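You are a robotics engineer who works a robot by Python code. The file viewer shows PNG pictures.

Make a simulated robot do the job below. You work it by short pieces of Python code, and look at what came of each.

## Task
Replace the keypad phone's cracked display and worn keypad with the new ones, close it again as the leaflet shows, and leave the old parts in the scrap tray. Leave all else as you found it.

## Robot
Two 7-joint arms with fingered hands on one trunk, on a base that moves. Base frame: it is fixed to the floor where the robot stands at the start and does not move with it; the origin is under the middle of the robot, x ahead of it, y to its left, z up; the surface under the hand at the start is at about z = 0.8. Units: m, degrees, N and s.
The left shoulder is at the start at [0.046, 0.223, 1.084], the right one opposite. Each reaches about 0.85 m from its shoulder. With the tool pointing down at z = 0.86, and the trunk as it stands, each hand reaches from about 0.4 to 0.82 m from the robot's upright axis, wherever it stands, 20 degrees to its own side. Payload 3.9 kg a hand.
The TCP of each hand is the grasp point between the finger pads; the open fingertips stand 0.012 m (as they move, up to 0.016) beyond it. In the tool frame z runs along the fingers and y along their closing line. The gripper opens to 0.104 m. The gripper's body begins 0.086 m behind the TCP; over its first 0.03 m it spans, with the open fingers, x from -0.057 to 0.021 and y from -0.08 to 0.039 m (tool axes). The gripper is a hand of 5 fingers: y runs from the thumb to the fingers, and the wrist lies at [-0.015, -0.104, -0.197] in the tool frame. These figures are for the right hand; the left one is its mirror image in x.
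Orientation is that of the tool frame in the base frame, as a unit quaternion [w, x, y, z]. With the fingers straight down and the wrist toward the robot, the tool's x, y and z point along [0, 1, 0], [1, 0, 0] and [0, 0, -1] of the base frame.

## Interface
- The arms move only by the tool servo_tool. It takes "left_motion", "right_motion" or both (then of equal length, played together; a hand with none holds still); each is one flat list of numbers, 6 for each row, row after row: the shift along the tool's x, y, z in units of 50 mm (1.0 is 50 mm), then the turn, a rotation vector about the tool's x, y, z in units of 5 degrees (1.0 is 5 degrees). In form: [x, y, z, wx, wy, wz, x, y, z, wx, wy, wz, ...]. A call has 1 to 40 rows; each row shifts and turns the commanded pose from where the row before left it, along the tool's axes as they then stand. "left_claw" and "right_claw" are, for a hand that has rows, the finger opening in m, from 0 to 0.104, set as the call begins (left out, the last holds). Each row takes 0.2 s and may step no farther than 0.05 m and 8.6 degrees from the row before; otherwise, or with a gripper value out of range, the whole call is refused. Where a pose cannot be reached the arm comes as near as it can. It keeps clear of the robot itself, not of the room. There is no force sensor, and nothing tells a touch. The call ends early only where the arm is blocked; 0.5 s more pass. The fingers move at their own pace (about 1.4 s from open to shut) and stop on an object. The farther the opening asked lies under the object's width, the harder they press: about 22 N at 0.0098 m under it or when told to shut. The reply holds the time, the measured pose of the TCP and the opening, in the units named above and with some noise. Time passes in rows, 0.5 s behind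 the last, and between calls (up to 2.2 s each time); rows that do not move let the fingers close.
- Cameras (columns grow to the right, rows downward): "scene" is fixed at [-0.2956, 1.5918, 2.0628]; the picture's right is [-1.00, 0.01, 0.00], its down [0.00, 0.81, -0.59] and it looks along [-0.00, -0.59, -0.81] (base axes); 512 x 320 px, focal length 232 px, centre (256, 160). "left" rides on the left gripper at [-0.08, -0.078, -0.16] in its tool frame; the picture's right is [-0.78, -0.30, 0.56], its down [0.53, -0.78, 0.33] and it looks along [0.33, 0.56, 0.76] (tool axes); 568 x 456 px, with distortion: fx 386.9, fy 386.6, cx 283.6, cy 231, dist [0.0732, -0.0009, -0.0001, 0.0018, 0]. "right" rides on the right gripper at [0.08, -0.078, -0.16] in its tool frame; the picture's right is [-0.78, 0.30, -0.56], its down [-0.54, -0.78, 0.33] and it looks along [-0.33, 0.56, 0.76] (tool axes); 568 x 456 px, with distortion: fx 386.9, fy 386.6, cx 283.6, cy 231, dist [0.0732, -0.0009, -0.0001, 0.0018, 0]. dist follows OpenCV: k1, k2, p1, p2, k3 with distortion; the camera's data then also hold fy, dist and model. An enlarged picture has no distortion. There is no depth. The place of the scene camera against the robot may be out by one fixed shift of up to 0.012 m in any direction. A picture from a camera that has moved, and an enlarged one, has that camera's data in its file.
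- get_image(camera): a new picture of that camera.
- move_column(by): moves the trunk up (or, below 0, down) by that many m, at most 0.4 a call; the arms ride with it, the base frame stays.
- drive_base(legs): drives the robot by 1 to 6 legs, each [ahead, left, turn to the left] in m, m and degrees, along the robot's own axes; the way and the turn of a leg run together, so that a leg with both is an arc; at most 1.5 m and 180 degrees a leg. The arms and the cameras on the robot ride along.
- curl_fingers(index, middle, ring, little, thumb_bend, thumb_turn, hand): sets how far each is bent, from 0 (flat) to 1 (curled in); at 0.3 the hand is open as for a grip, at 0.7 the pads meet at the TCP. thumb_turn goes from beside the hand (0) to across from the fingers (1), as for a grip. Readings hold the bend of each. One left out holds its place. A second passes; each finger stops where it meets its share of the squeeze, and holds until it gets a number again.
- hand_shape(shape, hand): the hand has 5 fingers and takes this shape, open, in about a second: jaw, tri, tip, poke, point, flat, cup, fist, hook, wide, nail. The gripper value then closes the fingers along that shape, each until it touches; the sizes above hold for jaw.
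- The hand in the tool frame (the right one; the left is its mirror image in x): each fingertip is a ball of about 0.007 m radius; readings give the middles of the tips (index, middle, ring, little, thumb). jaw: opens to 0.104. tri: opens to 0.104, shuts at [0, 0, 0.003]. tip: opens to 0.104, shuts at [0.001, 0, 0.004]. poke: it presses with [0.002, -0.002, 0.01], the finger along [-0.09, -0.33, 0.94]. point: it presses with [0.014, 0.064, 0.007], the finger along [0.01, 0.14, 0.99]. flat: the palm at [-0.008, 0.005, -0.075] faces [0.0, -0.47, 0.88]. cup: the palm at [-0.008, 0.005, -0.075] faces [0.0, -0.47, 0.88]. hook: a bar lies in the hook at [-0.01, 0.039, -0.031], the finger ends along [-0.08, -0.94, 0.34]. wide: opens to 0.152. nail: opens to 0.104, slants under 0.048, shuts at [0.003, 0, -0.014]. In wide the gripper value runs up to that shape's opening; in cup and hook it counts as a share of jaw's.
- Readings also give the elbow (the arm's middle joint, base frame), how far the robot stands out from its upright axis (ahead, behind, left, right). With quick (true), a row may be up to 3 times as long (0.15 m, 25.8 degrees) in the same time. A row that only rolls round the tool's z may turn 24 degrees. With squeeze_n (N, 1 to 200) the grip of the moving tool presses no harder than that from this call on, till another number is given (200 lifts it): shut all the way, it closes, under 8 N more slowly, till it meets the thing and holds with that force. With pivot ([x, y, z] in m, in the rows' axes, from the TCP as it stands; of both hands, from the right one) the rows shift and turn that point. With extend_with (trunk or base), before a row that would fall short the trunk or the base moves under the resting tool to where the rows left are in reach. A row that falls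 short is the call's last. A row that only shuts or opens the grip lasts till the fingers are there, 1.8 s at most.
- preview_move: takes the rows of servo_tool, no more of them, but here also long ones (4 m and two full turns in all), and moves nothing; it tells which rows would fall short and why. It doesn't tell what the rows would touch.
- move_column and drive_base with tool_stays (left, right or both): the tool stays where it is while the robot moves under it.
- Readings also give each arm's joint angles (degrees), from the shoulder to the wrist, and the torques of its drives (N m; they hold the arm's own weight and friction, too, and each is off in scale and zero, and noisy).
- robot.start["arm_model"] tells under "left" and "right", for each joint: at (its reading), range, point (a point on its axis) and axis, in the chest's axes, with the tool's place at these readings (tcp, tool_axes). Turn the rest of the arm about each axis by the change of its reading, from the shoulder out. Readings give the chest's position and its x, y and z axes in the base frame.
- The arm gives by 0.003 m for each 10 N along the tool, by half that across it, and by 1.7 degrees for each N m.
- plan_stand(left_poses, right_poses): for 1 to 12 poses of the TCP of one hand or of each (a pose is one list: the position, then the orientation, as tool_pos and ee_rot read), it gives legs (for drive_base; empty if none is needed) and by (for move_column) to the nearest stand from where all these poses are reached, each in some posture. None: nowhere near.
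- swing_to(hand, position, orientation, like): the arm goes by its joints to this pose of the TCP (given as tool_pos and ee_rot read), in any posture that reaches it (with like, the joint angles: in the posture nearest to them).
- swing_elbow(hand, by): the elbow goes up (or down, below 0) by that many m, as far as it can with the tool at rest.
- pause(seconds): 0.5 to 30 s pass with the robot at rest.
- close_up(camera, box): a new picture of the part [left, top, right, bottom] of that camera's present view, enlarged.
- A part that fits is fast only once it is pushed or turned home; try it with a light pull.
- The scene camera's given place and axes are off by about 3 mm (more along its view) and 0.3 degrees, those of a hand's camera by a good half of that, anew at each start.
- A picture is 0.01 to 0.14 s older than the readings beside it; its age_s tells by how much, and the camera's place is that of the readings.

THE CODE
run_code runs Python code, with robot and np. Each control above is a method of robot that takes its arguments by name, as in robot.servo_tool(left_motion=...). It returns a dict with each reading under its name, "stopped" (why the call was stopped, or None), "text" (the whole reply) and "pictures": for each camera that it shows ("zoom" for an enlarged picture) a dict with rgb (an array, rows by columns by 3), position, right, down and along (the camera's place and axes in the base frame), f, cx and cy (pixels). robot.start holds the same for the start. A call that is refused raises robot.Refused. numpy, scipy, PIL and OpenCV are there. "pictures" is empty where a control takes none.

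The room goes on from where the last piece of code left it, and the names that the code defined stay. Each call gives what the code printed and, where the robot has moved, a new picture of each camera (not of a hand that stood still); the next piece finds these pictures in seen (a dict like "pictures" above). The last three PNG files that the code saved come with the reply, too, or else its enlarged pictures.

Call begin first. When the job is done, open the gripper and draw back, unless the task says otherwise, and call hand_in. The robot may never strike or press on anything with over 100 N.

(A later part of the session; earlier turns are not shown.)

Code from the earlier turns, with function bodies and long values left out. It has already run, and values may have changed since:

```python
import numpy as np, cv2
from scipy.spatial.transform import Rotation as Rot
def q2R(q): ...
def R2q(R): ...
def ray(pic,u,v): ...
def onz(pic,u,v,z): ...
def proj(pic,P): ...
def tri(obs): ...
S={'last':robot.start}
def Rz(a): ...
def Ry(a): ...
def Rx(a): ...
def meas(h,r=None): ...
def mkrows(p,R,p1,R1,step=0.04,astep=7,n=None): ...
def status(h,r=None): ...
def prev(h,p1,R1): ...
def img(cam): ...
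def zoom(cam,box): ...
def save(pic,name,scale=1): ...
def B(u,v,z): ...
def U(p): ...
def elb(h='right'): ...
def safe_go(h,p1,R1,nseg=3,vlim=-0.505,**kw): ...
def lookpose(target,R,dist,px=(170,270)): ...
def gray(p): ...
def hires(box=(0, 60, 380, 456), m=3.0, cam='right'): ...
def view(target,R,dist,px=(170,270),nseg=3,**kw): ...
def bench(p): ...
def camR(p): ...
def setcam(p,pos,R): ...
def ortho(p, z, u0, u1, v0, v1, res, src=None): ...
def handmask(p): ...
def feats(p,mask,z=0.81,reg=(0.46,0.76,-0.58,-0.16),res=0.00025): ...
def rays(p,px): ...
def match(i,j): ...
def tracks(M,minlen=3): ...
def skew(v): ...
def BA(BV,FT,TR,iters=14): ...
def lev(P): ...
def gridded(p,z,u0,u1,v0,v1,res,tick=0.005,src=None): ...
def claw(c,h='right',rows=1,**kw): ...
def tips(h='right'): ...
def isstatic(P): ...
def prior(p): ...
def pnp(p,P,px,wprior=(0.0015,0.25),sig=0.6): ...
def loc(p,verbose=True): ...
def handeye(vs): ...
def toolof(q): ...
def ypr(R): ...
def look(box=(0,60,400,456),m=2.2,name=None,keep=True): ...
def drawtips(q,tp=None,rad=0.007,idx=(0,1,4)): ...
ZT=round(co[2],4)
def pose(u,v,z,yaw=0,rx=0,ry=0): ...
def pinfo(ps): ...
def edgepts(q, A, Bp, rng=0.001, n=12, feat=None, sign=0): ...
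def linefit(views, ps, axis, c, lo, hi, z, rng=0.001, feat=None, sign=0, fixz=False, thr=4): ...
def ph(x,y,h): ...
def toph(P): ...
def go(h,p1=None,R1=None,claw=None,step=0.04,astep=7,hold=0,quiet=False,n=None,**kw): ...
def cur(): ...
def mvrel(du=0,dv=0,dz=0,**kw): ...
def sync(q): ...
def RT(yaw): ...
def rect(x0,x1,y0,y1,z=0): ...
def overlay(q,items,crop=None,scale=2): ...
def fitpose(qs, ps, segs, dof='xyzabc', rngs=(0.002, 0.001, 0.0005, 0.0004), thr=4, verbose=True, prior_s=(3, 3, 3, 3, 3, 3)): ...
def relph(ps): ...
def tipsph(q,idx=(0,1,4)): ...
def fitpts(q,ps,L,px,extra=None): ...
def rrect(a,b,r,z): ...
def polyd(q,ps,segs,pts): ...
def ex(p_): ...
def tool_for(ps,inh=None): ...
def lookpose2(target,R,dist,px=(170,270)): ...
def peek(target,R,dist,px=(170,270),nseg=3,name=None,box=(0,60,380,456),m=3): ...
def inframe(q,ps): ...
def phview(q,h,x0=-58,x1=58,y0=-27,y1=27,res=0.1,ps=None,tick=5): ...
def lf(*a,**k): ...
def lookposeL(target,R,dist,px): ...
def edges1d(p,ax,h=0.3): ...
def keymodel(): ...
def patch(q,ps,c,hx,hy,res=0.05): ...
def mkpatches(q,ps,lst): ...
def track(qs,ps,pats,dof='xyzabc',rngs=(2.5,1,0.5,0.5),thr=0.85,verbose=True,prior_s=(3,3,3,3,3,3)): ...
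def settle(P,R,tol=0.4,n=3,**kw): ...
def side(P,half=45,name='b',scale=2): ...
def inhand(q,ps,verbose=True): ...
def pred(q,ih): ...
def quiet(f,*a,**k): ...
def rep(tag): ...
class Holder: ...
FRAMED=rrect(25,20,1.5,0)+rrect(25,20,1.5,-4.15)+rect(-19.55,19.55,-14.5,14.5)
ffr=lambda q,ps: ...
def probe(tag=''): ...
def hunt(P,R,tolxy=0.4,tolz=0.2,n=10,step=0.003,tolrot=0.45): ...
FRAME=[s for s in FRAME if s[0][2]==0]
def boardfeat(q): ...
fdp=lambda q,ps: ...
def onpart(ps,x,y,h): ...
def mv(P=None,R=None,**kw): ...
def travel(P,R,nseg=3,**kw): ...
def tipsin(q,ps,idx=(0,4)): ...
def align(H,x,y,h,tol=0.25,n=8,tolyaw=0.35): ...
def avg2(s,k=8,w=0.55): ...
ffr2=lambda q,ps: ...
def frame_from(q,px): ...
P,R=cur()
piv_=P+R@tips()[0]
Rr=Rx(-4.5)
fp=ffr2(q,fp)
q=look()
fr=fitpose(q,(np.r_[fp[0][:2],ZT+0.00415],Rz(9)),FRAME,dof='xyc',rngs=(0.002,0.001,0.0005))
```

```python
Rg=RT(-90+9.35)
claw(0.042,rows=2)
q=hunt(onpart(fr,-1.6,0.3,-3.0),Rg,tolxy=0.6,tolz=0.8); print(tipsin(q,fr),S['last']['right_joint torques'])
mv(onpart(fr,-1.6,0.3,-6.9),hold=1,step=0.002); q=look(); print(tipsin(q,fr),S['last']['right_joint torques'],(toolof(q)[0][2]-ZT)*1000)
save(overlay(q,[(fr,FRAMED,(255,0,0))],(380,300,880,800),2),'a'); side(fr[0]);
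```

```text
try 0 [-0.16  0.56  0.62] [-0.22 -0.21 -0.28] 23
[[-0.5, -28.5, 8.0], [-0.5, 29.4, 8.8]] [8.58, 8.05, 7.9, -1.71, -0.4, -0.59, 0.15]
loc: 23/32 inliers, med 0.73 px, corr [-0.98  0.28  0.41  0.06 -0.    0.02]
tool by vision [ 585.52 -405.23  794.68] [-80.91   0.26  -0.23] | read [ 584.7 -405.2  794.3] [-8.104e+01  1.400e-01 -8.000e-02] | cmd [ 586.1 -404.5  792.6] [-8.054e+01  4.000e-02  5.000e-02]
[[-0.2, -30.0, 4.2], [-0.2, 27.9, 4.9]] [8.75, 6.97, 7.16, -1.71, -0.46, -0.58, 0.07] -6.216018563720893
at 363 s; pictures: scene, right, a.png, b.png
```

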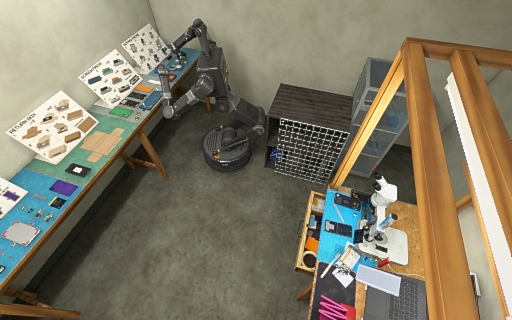

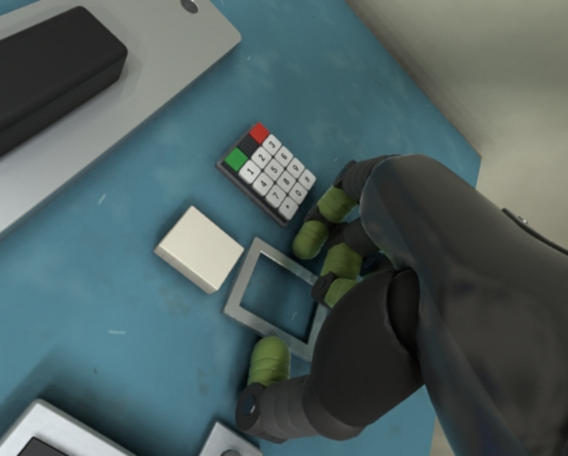

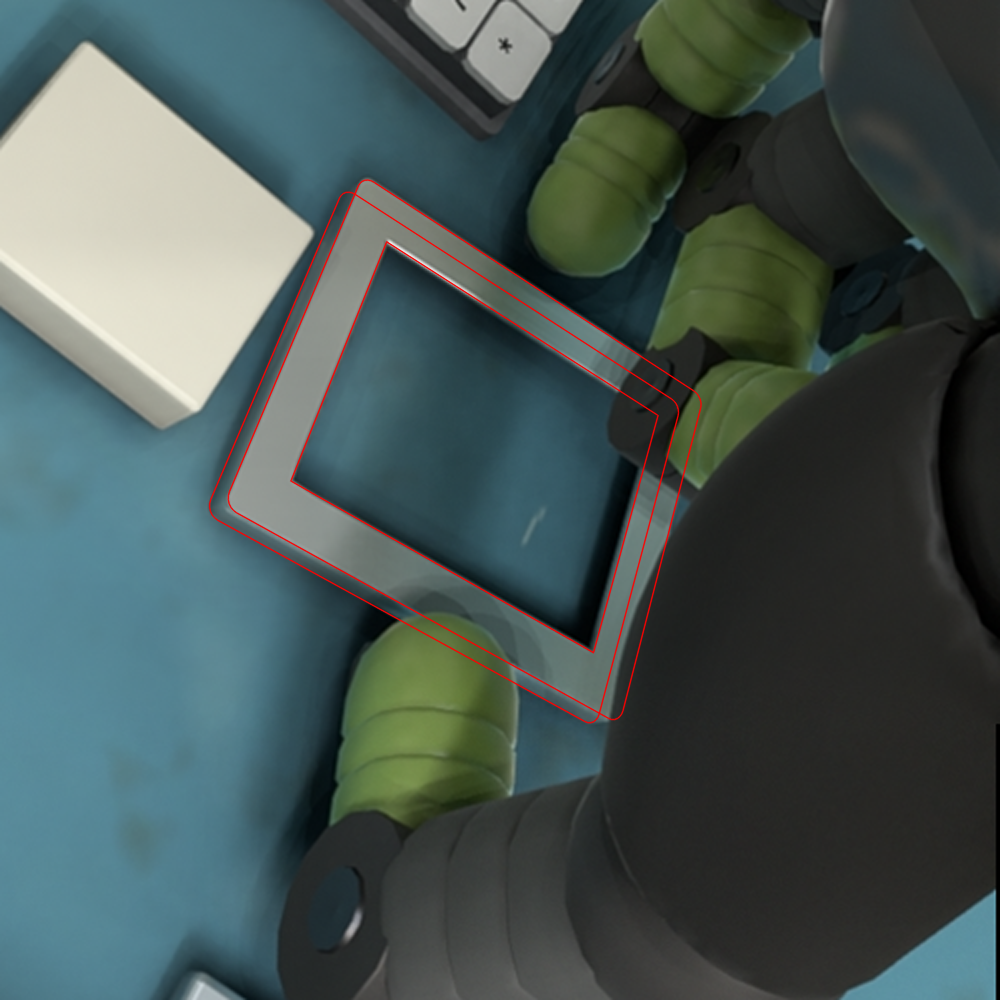

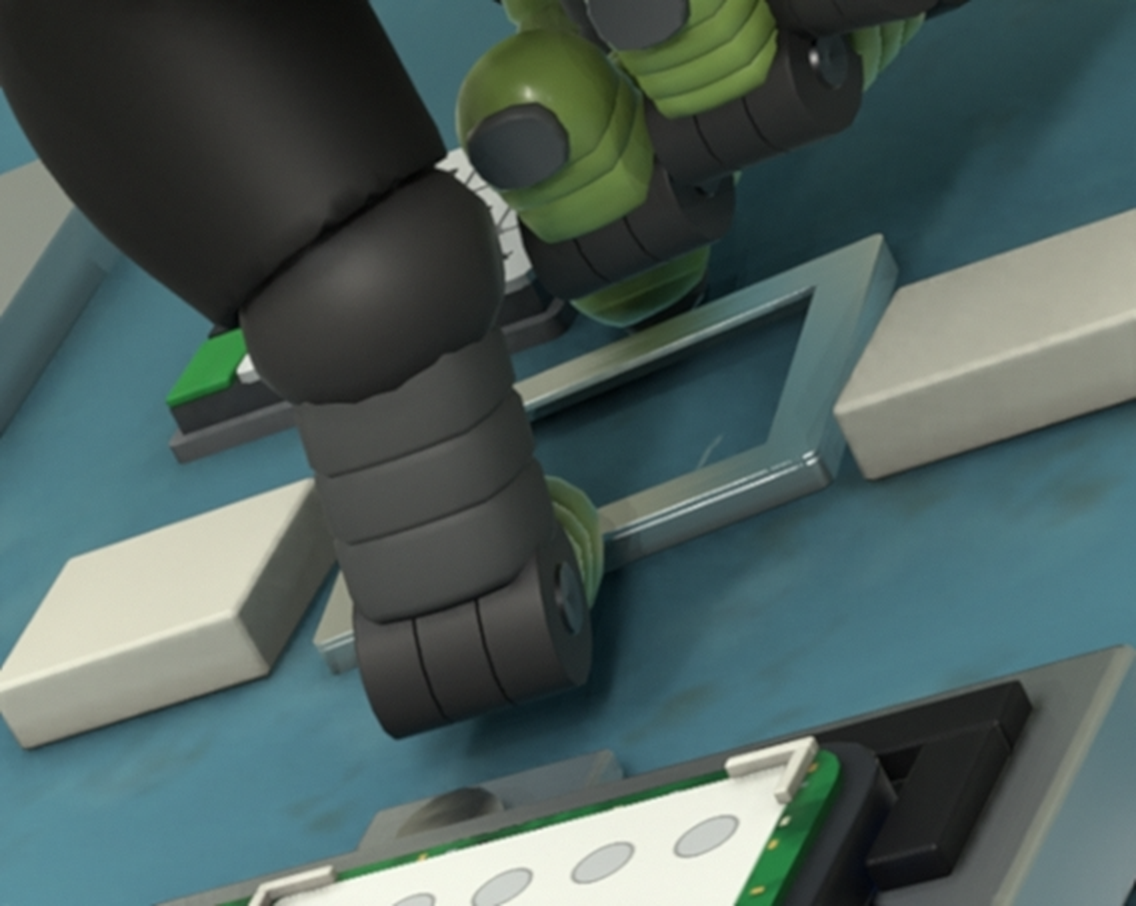

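```python
import inspect
print(S['last']['text'][:1500])
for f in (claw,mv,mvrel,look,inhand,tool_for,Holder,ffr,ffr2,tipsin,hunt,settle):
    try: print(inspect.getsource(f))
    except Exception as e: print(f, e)
q=look(name='a')
print(cur())
print(tipsin(q,fr))
```

```text
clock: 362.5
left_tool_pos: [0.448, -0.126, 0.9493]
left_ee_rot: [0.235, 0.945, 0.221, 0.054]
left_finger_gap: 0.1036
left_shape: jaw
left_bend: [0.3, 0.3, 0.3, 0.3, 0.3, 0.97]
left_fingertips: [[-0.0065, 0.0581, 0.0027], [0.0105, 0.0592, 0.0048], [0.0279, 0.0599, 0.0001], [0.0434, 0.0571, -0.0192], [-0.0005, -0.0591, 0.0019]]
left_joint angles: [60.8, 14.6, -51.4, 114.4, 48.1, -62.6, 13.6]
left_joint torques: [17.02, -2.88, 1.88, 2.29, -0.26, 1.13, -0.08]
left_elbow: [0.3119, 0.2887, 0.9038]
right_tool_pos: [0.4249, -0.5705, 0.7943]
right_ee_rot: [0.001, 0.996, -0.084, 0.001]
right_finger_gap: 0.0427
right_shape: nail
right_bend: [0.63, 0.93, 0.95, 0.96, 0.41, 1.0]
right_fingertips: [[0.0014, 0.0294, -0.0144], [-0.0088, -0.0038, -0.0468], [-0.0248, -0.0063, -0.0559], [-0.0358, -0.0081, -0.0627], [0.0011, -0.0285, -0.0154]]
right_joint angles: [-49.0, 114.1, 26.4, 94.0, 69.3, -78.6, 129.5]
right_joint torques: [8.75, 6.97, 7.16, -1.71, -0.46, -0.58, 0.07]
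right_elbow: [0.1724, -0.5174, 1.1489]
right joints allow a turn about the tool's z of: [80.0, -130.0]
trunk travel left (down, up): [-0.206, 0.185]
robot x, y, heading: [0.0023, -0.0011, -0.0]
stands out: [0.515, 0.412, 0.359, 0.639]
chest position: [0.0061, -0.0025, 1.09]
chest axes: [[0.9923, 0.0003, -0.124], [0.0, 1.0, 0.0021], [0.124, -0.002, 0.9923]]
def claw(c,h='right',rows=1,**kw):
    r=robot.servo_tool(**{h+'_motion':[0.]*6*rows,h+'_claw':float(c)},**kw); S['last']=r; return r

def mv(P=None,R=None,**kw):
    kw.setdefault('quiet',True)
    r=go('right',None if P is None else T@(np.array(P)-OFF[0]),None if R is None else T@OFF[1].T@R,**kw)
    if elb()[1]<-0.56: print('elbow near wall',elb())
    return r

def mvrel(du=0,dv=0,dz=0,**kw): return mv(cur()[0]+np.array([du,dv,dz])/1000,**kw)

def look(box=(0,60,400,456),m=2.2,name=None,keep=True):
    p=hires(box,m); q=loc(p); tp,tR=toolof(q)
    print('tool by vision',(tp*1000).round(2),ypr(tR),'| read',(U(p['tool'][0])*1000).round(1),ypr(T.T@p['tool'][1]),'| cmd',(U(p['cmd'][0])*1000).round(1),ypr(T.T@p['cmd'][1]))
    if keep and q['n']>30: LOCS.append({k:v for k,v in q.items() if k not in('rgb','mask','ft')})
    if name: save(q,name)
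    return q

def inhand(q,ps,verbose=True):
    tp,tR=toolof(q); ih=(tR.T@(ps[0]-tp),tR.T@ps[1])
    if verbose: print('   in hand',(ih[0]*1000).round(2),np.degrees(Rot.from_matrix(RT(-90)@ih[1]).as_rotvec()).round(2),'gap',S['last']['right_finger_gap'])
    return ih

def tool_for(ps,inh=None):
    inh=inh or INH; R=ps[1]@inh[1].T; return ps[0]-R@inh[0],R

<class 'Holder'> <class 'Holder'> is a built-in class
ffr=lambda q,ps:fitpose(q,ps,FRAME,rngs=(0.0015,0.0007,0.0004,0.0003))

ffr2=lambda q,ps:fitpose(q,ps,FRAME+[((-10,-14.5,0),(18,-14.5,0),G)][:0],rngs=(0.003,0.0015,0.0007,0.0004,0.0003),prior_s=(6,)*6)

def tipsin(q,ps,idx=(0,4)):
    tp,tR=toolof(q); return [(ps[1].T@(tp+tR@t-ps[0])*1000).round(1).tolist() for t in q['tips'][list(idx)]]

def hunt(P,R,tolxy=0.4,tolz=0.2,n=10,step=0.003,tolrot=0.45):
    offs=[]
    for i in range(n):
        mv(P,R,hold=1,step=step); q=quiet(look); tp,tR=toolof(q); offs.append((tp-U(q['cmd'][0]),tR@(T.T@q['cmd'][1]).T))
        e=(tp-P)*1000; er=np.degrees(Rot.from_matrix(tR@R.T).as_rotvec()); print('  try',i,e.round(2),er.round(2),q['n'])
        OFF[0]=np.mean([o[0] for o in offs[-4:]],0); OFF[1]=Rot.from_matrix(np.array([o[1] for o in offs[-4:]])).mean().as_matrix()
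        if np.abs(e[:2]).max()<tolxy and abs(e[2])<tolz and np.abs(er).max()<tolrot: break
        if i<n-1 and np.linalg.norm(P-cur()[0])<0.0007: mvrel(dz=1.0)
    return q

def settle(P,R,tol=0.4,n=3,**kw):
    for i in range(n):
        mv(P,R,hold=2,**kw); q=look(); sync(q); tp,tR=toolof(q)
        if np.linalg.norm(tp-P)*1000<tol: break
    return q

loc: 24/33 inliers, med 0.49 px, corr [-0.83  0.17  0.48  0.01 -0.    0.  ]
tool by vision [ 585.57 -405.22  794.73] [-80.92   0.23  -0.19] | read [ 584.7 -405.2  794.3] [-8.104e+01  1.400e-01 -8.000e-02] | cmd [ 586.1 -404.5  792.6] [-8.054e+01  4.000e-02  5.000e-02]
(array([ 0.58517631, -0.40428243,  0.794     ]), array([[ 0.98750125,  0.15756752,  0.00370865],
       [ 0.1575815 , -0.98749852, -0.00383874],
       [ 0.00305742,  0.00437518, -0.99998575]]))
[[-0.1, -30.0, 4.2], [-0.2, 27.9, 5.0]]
at 363 s; pictures: a.png
```

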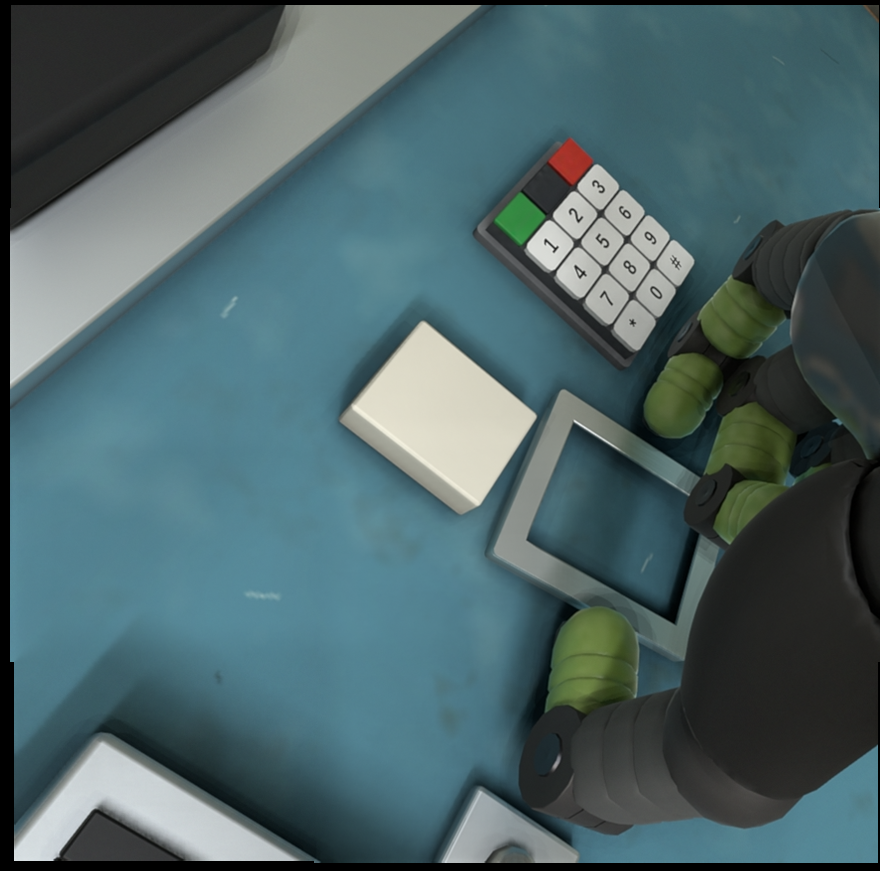

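```python
q=quiet(look); sync(q); tp,tR=toolof(q)
P=tp+fr[1]@np.array([0,0.001,0]); P[2]=ZT-0.0072
mv(P,RT(-90+9.35),hold=1,step=0.003)
q=look(); print(tipsin(q,fr),(toolof(q)[0][2]-ZT)*1000)
r=claw(0.0,rows=1,squeeze_n=5); print(r['right_finger_gap'])
for i in range(4):
    if r['right_finger_gap']<=0.035: break
    r=claw(0.0,rows=2,squeeze_n=5); print(r['right_finger_gap'],r['clock'])
q=look(name='a'); f2=ffr2(q,fr); ih=inhand(q,f2); print(tipsin(q,f2))
```

```text
loc: 22/28 inliers, med 0.48 px, corr [-0.12 -0.71 -0.07 -0.05 -0.03 -0.08]
tool by vision [ 585.39 -403.07  793.88] [-8.036e+01 -4.000e-02  2.700e-01] | read [ 585.4 -402.3  794.1] [-8.046e+01  3.000e-02  3.600e-01] | cmd [ 585.9 -403.5  791.6] [-80.26  -0.2    0.25]
[[0.4, -28.0, 3.1], [-0.2, 29.9, 4.4]] -7.023219574153194
0.0349
loc: 19/26 inliers, med 0.51 px, corr [-0.33 -0.71  0.03 -0.03 -0.09 -0.01]
tool by vision [ 585.47 -402.82  794.25] [-8.041e+01  8.000e-02  2.600e-01] | read [ 585.4 -402.2  794.5] [-8.057e+01  3.000e-02  3.600e-01] | cmd [ 585.9 -403.5  791.6] [-80.26  -0.2    0.25]
fit u 586.63 v -402.36 h 3.45 yaw 9.66 ry 0.33 rx -0.72 | n 104 in 94 med 0.18 sd [0.09 0.15 0.26 0.27 0.13 0.08]
   in hand [  1.25  -0.29 -10.09] [-0.97  0.46  0.07] gap 0.0349
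[[0.8, -24.5, 4.0], [0.8, 25.8, 5.1]]
at 364 s; pictures: scene, right, a.png
```

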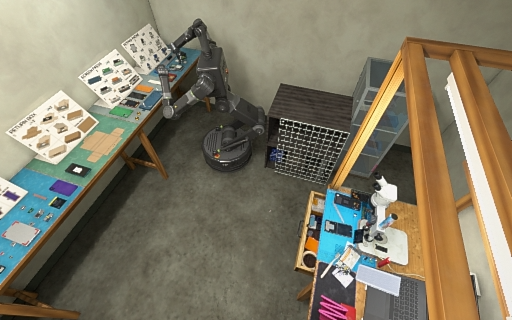

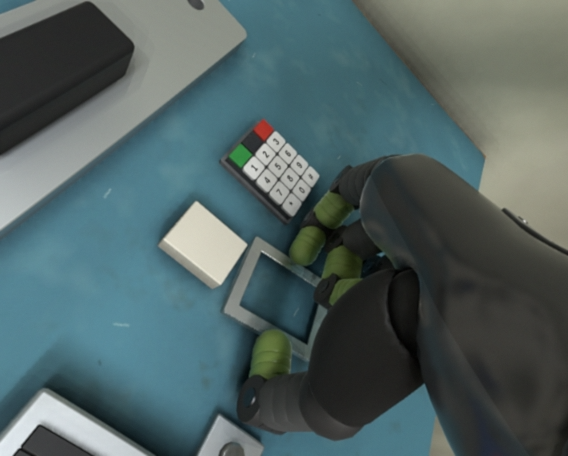

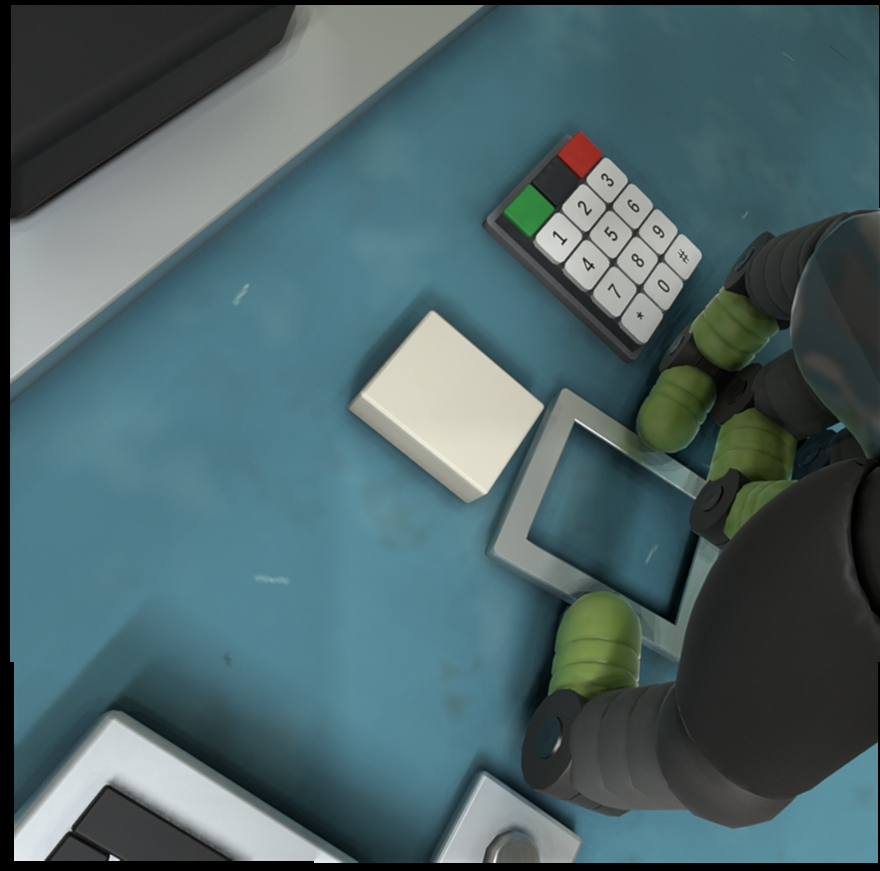

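```python
mvrel(dz=6,step=0.002)
q=look(name='a'); f2=ffr2(q,pred(q,ih)); ih=inhand(q,f2); print(tipsin(q,f2), S['last']['clock'])
```

```text
loc: 19/29 inliers, med 0.44 px, corr [ 0.79  0.48 -0.37 -0.1  -0.12 -0.09]
tool by vision [ 585.62 -403.61  798.95] [-8.043e+01  1.000e-02  3.100e-01] | read [ 585.7 -403.2  799.8] [-80.46   0.14   0.39] | cmd [ 585.9 -403.5  797.6] [-80.26  -0.2    0.25]
fit u 586.42 v -404.55 h 4.51 yaw 10.18 ry 1.15 rx -2.33 | n 104 in 96 med 0.27 sd [0.09 0.15 0.28 0.25 0.16 0.08]
   in hand [ 0.63  1.03 -6.47] [-2.64  1.2   0.63] gap 0.0344
[[1.1, -23.4, 7.0], [1.6, 26.8, 9.5]] 365.2
at 365 s; pictures: scene, right, a.png
```

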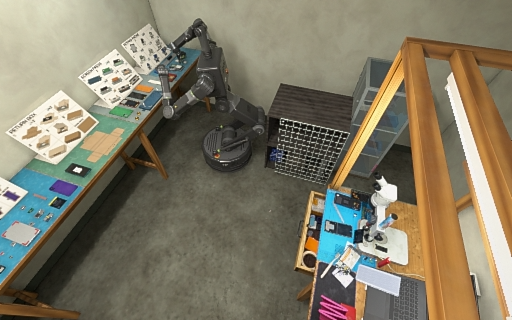

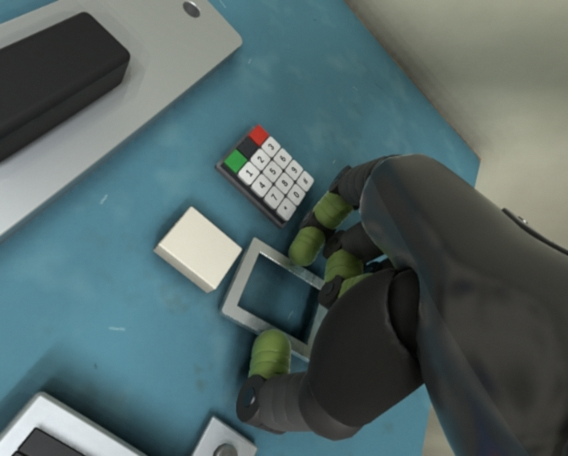

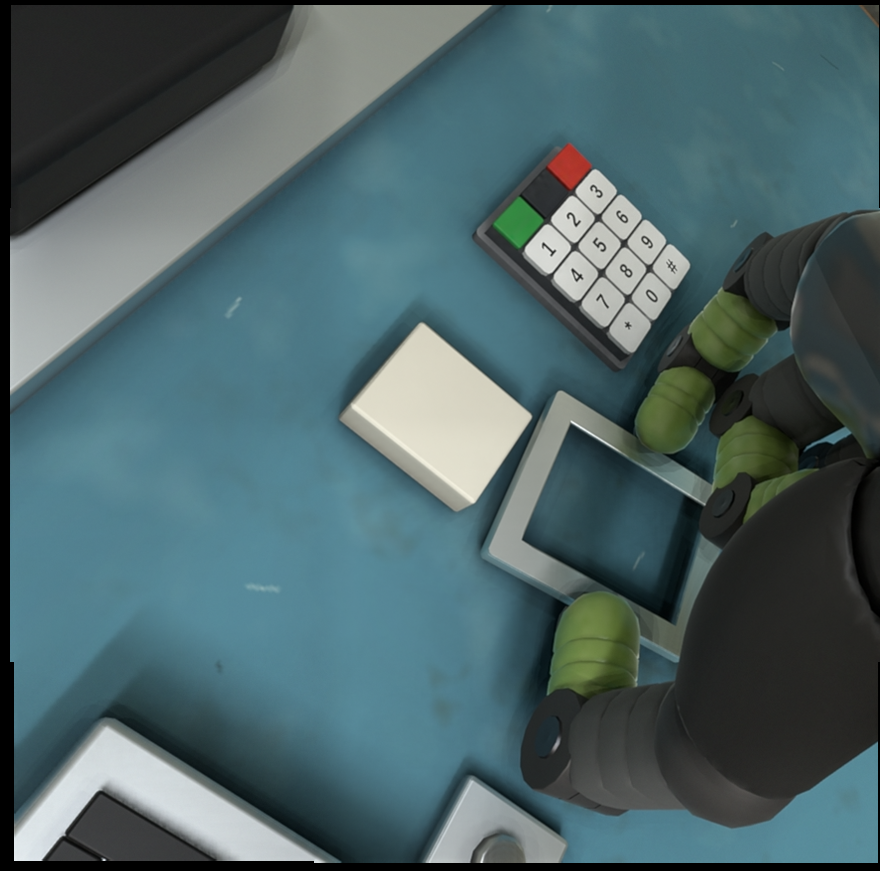

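```python
z=side(f2[0],half=45,name='b')
q=look(box=(190,200,380,380),m=5,name='a',keep=False)
q=look(); f2=ffr2(q,f2); ih=inhand(q,f2); print(tipsin(q,f2)); print(q['tips'])
print(S['last']['right_bend'])
```

```text
loc: 1/1 inliers, med 0.03 px, corr [ 0.65  0.63 -0.67 -0.02 -0.1   0.02]
tool by vision [ 585.67 -403.66  798.69] [-80.47   0.1    0.22] | read [ 585.7 -403.2  799.8] [-80.46   0.14   0.39] | cmd [ 585.9 -403.5  797.6] [-80.26  -0.2    0.25]
loc: 24/32 inliers, med 0.54 px, corr [ 0.5   0.49 -0.39 -0.05 -0.16 -0.02]
tool by vision [ 585.57 -403.63  798.85] [-80.44   0.11   0.29] | read [ 585.7 -403.2  799.8] [-80.46   0.14   0.39] | cmd [ 585.9 -403.5  797.6] [-80.26  -0.2    0.25]
fit u 586.35 v -404.58 h 4.39 yaw 10.17 ry 1.05 rx -2.38 | n 104 in 95 med 0.26 sd [0.08 0.14 0.27 0.24 0.17 0.08]
   in hand [ 0.63  1.04 -6.44] [-2.65  1.19  0.63] gap 0.0344
[[1.1, -23.4, 7.0], [1.6, 26.8, 9.5]]
[[ 0.0021  0.0241 -0.0145]
 [-0.0081 -0.0033 -0.0557]
 [-0.0249 -0.006  -0.0639]
 [-0.037  -0.0064 -0.0692]
 [ 0.0021 -0.0262 -0.0147]]
[0.69, 0.99, 1.0, 1.0, 0.47, 1.0]
at 365 s; pictures: b.png, a.png
```

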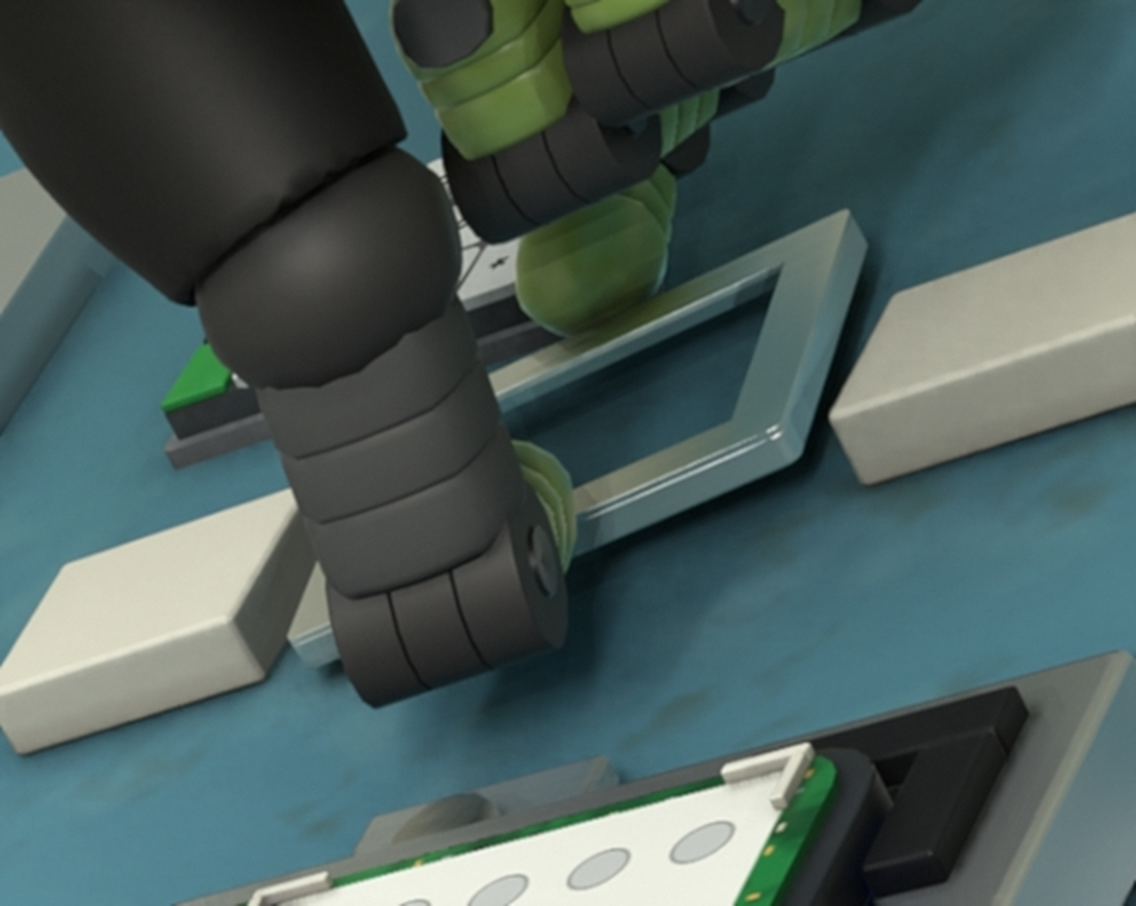

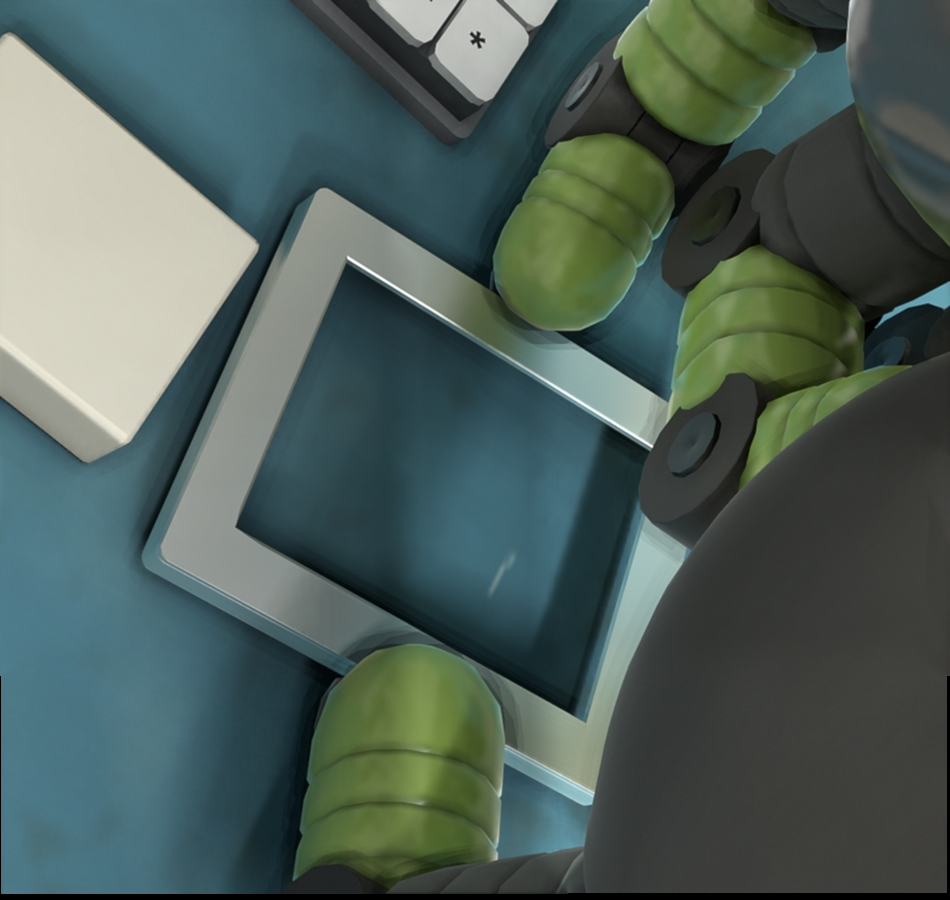

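```python
mvrel(dz=4,step=0.002)
q=look(); f2=ffr2(q,pred(q,ih)); ih=inhand(q,f2); print(tipsin(q,f2), S['last']['clock'])
z=side(f2[0],half=45,name='b')
_=look(box=(190,200,380,380),m=5,name='a',keep=False)
```

```text
loc: 21/31 inliers, med 0.52 px, corr [ 0.12 -0.26  0.36 -0.13  0.01 -0.04]
tool by vision [ 584.96 -403.15  802.73] [-8.042e+01 -3.000e-02  3.100e-01] | read [ 584.4 -403.2  802.6] [-8.046e+01 -6.000e-02  2.200e-01] | cmd [ 585.9 -403.5  801.6] [-80.26  -0.2    0.25]
fit u 584.75 v -406.45 h 3.92 yaw 8.29 ry 5.98 rx -7.63 | n 67 in 56 med 0.31 sd [0.13 0.19 0.33 0.51 0.3  0.14]
   in hand [-0.75  3.2  -2.11] [-7.87  6.08 -0.9 ] gap 0.0344
[[2.0, -22.4, 9.7], [0.8, 27.4, 16.7]] 365.9
Traceback (most recent call last):
  File "code99", line 4, in <module>
    _=look(box=(190,200,380,380),m=5,name='a',keep=False)
  File "code22", line 57, in look
    p=hires(box,m); q=loc(p); tp,tR=toolof(q)
                      ~~~^^^
  File "code22", line 37, in loc
    q,e,x=pnp(q,MAPX[js],f['px'][aa])
                ~~~~^^^^
IndexError: arrays used as indices must be of integer (or boolean) type
at 366 s; pictures: scene, right, b.png
```

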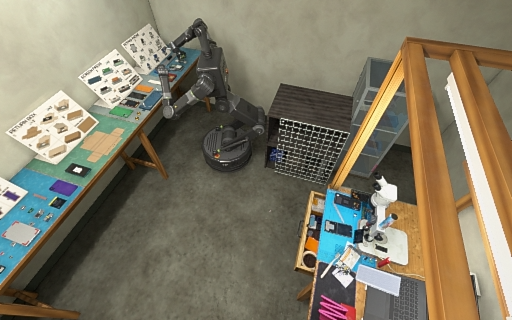

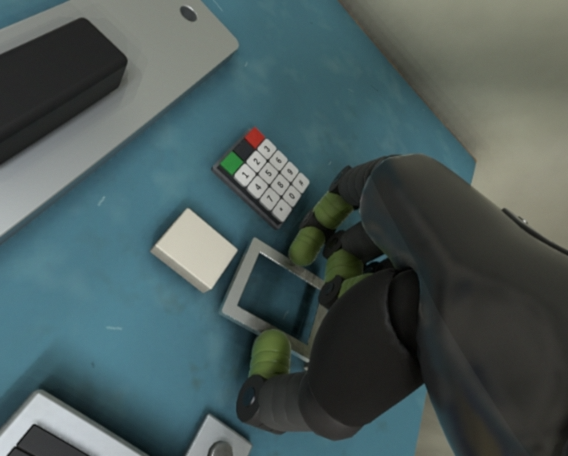

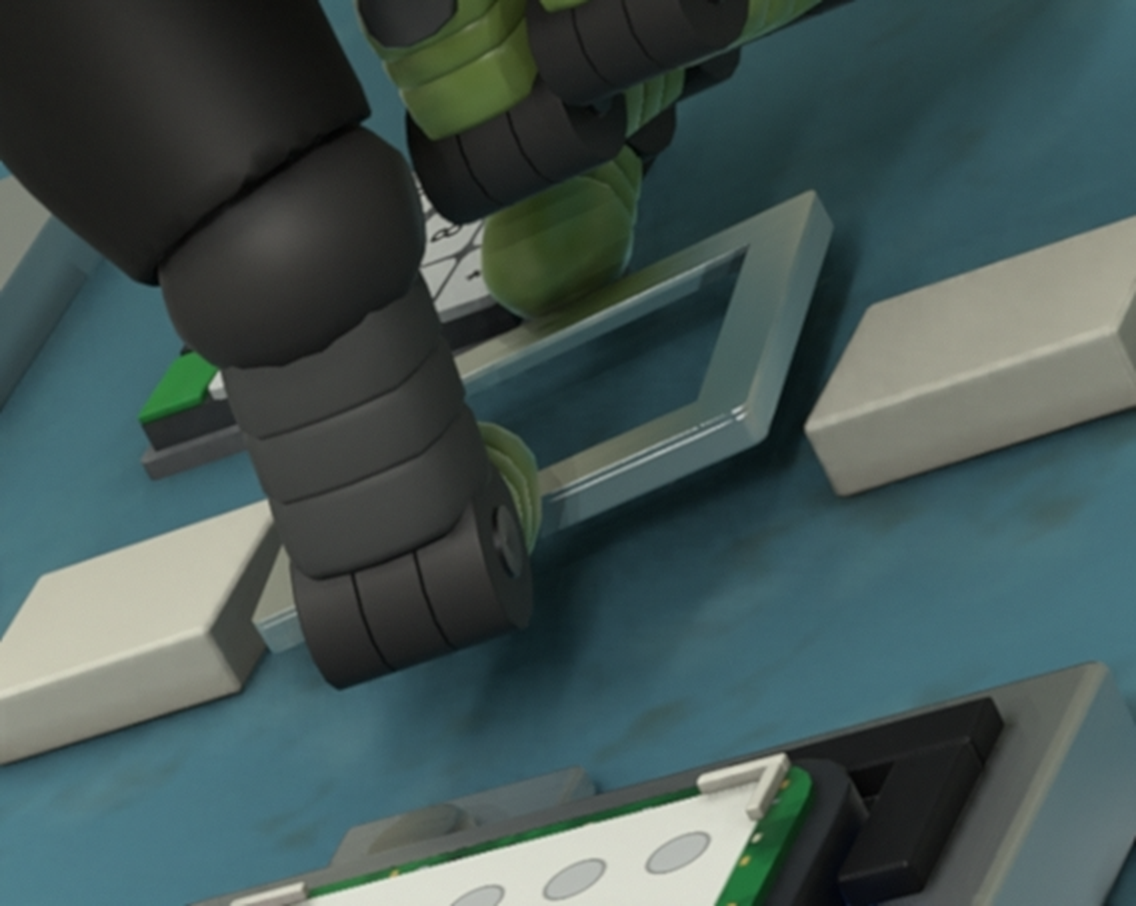

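```python
print(FRAME); print(FRAMED[:3])
ih0=(np.array([1.25,-0.29,-10.09])/1000, RT(-90).T@np.eye(3))
q=look(box=(100,120,400,456),m=4,keep=False)
p0=pred(q,ih0)
overlay(q,[(p0,FRAMED,(255,0,0)),(f2,FRAMED,(255,255,0))],crop=(420,400,1000,1020),scale=2)
```

```text
[((-23, -20.05, 0), (-16, -20.05, 0), [0.58, 0.58, 0.58]), ((16, -20.05, 0), (23, -20.05, 0), [0.58, 0.58, 0.58]), ((-25, -17, 0), (-25, 10, 0), [0.58, 0.58, 0.58]), ((25, -17, 0), (25, 17, 0), [0.58, 0.58, 0.58]), ((19.55, -13, 0), (19.55, 13, 0), [0.58, 0.58, 0.58]), ((-18, 14.5, 0), (18, 14.5, 0), [0.58, 0.58, 0.58]), ((12, 20.05, 0), (23, 20.05, 0), [0.58, 0.58, 0.58])]
[((np.float64(25.0), np.float64(18.5), 0), (np.float64(24.948888739433603), np.float64(18.88822856765378), 0)), ((np.float64(24.948888739433603), np.float64(18.88822856765378), 0), (np.float64(24.799038105676658), np.float64(19.25), 0)), ((np.float64(24.799038105676658), np.float64(19.25), 0), (np.float64(24.560660171779823), np.float64(19.560660171779823), 0))]
loc: 10/13 inliers, med 0.68 px, corr [ 0.01 -0.13 -0.14 -0.05  0.04  0.05]
tool by vision [ 584.96 -403.24  802.3 ] [-8.046e+01  3.000e-02  2.200e-01] | read [ 584.4 -403.2  802.6] [-8.046e+01 -6.000e-02  2.200e-01] | cmd [ 585.9 -403.5  801.6] [-80.26  -0.2    0.25]
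at 366 s; pictures: 1555_zoom.png, 1556_zoom.png, 1557_zoom.png
```

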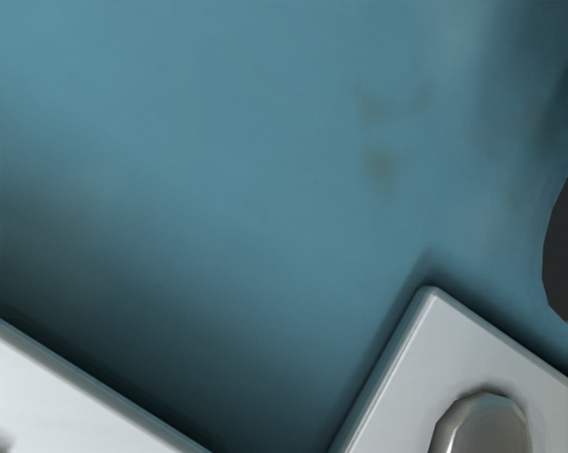

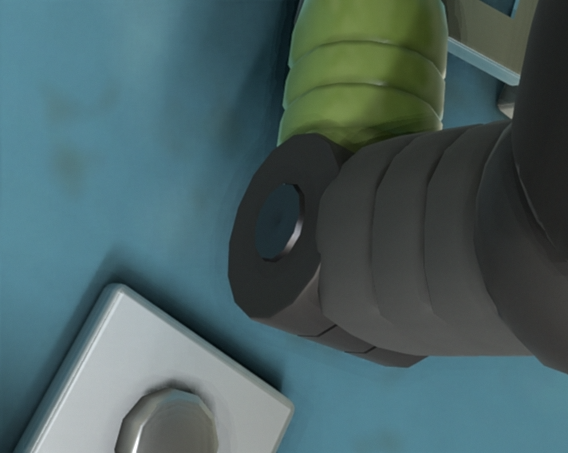

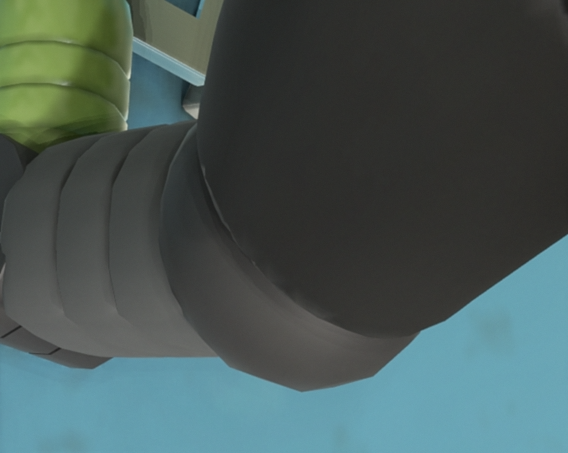

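```python
from PIL import Image
def show(im,name): Image.fromarray(im).save(name+'.png')
ih0=(np.array([1.25,-0.29,-10.09])/1000, RT(-90).T@np.eye(3))
print(RT(-90), pinfo(pred(q,ih0)))
show(overlay(q,[(p0,FRAMED,(255,0,0)),(f2,FRAME,(255,255,0))],crop=(440,440,960,1000),scale=2),'a')
```

```text
[[ 1.00000000e+00  2.22044605e-16  0.00000000e+00]
 [ 2.22044605e-16 -1.00000000e+00  0.00000000e+00]
 [ 0.00000000e+00  0.00000000e+00 -1.00000000e+00]] u 586.14 v -402.79 h 11.50 yaw 9.54 ry -0.06 rx 0.21
at 366 s; pictures: a.png
```

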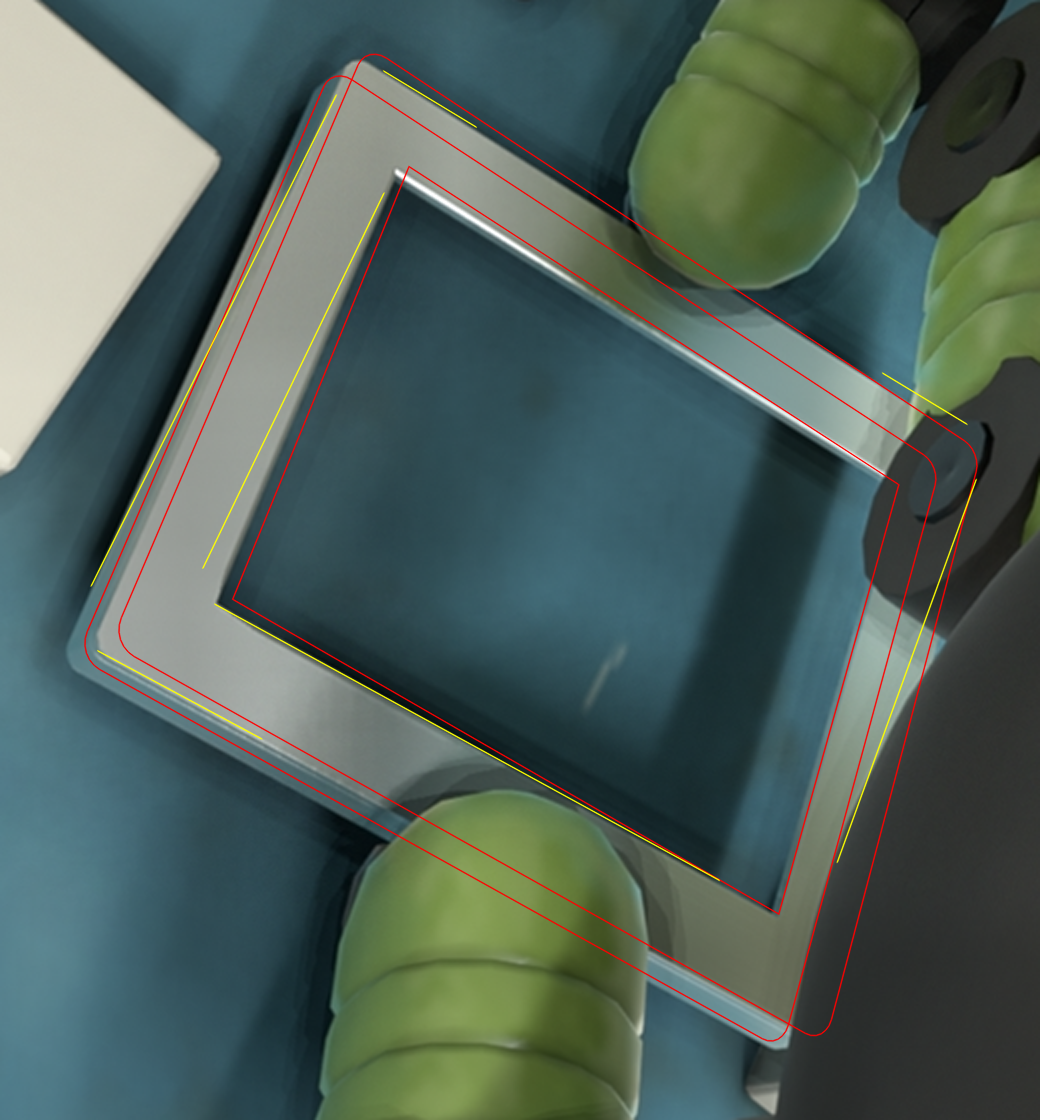

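```python
G=[0.58,0.58,0.58]
FR2=[((19.55,-13,0),(19.55,13,0),G),
     ((18,14.5,0),(7,14.5,0),G),((-9,14.5,0),(-18,14.5,0),G),
     ((23,-20.05,0),(10,-20.05,0),G),((-8,-20.05,0),(-17,-20.05,0),G),
     ((25,-17,0),(25,17,0),G),
     ((23,20.05,-4.1),(9,20.05,-4.1),G),
     ((-19.55,-2,-0.9),(-19.55,12,-0.9),G),
     ((18,-14.5,-0.9),(-8,-14.5,-0.9),G)]
# corner-based start
def px(a,b): return np.array([(a+0.5)/2-0.5+440,(b+0.5)/2-0.5+440])
pts=[((19.55,14.5,0),px(217,603)),((19.55,-14.5,0),px(395,170)),((-19.55,14.5,0),px(778,912))]
from scipy.optimize import least_squares
def mk(x,ps): return ps[0]+x[:3]/1000,Rot.from_rotvec(np.radians(x[3:])).as_matrix()@ps[1]
def f(x):
    p_=mk(x,p0); return np.concatenate([proj(q,(np.array(L)/1000@p_[1].T+p_[0])[None])[0]-e for L,e in pts]+[0.3*x/np.array([2,2,1,1,4,2])])
r=least_squares(f,np.zeros(6)); p1=mk(r.x,p0); print(r.x.round(2),r.fun.round(1),pinfo(p1))
p2=fitpose(q,p1,FR2,rngs=(0.0006,0.0004,0.0003,0.0003)); inhand(q,p2)
p3=fitpose(q,p1,FR2[:6],rngs=(0.0006,0.0004,0.0003,0.0003)); inhand(q,p3)
show(overlay(q,[(p2,FRAMED,(255,0,0)),(p2,FR2,(255,255,0))],crop=(440,440,960,1000),scale=2),'a')
```

```text
[ 0.3   0.18 -0.27 -0.77  2.16  0.12] [ 0.  -0.  -0.  -0.   0.   0.   0.   0.  -0.1 -0.2  0.2  0. ] u 586.44 v -402.60 h 11.23 yaw 9.66 ry 2.19 rx -0.19
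fit u 586.39 v -402.37 h 11.33 yaw 9.21 ry 2.73 rx 0.13 | n 104 in 99 med 0.11 sd [0.06 0.08 0.15 0.16 0.13 0.06]
   in hand [ 1.57 -0.66 -9.92] [-0.08  2.79 -0.34] gap 0.0344
fit u 586.05 v -403.15 h 9.84 yaw 9.50 ry 2.18 rx -0.88 | n 79 in 75 med 0.19 sd [0.17 0.39 0.75 0.5  0.42 0.2 ]
   in hand [ 1.1   0.06 -8.43] [-1.09  2.24 -0.03] gap 0.0344
at 366 s; pictures: a.png
```

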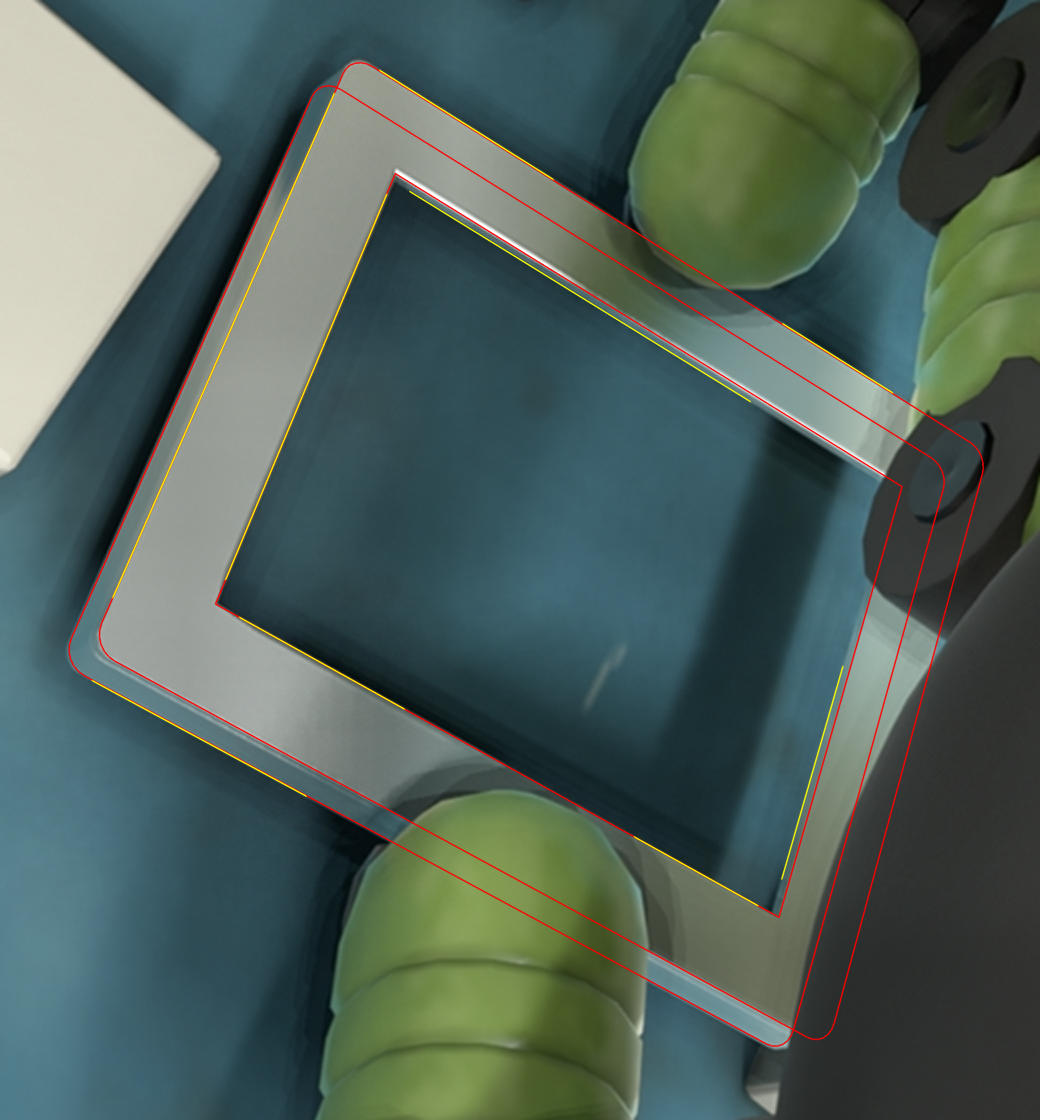

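```python
for zl in (0,-0.15,-0.3,-0.45):
    FR3=FR2[:7]+[((-19.55,-2,zl),(-19.55,12,zl),G),((18,-14.5,zl),(-8,-14.5,zl),G),((25,-17,-4.1),(25,17,-4.1),G),((-13,20.05,-4.1),(-22,20.05,-4.1),G)]
    p3=fitpose(q,p2,FR3,rngs=(0.0003,0.0003,0.00025)); inhand(q,p3)
```

```text
fit u 586.45 v -402.33 h 11.35 yaw 9.17 ry 2.68 rx 0.20 | n 155 in 147 med 0.23 sd [0.04 0.06 0.11 0.14 0.13 0.06]
   in hand [ 1.63 -0.69 -9.94] [-0.01  2.75 -0.39] gap 0.0344
fit u 586.51 v -402.22 h 11.58 yaw 9.13 ry 2.72 rx 0.32 | n 151 in 146 med 0.19 sd [0.04 0.06 0.11 0.13 0.13 0.06]
   in hand [  1.71  -0.79 -10.17] [ 0.12  2.79 -0.43] gap 0.0344
fit u 586.57 v -402.11 h 11.82 yaw 9.10 ry 2.76 rx 0.40 | n 148 in 144 med 0.22 sd [0.05 0.07 0.13 0.13 0.15 0.07]
   in hand [  1.79  -0.88 -10.41] [ 0.2   2.82 -0.46] gap 0.0344
fit u 586.51 v -402.35 h 11.35 yaw 9.36 ry 2.03 rx -0.28 | n 149 in 141 med 0.23 sd [0.05 0.07 0.13 0.15 0.13 0.06]
   in hand [ 1.69 -0.66 -9.95] [-0.49  2.1  -0.18] gap 0.0344
at 366 s; pictures: none, as the robot has not moved
```

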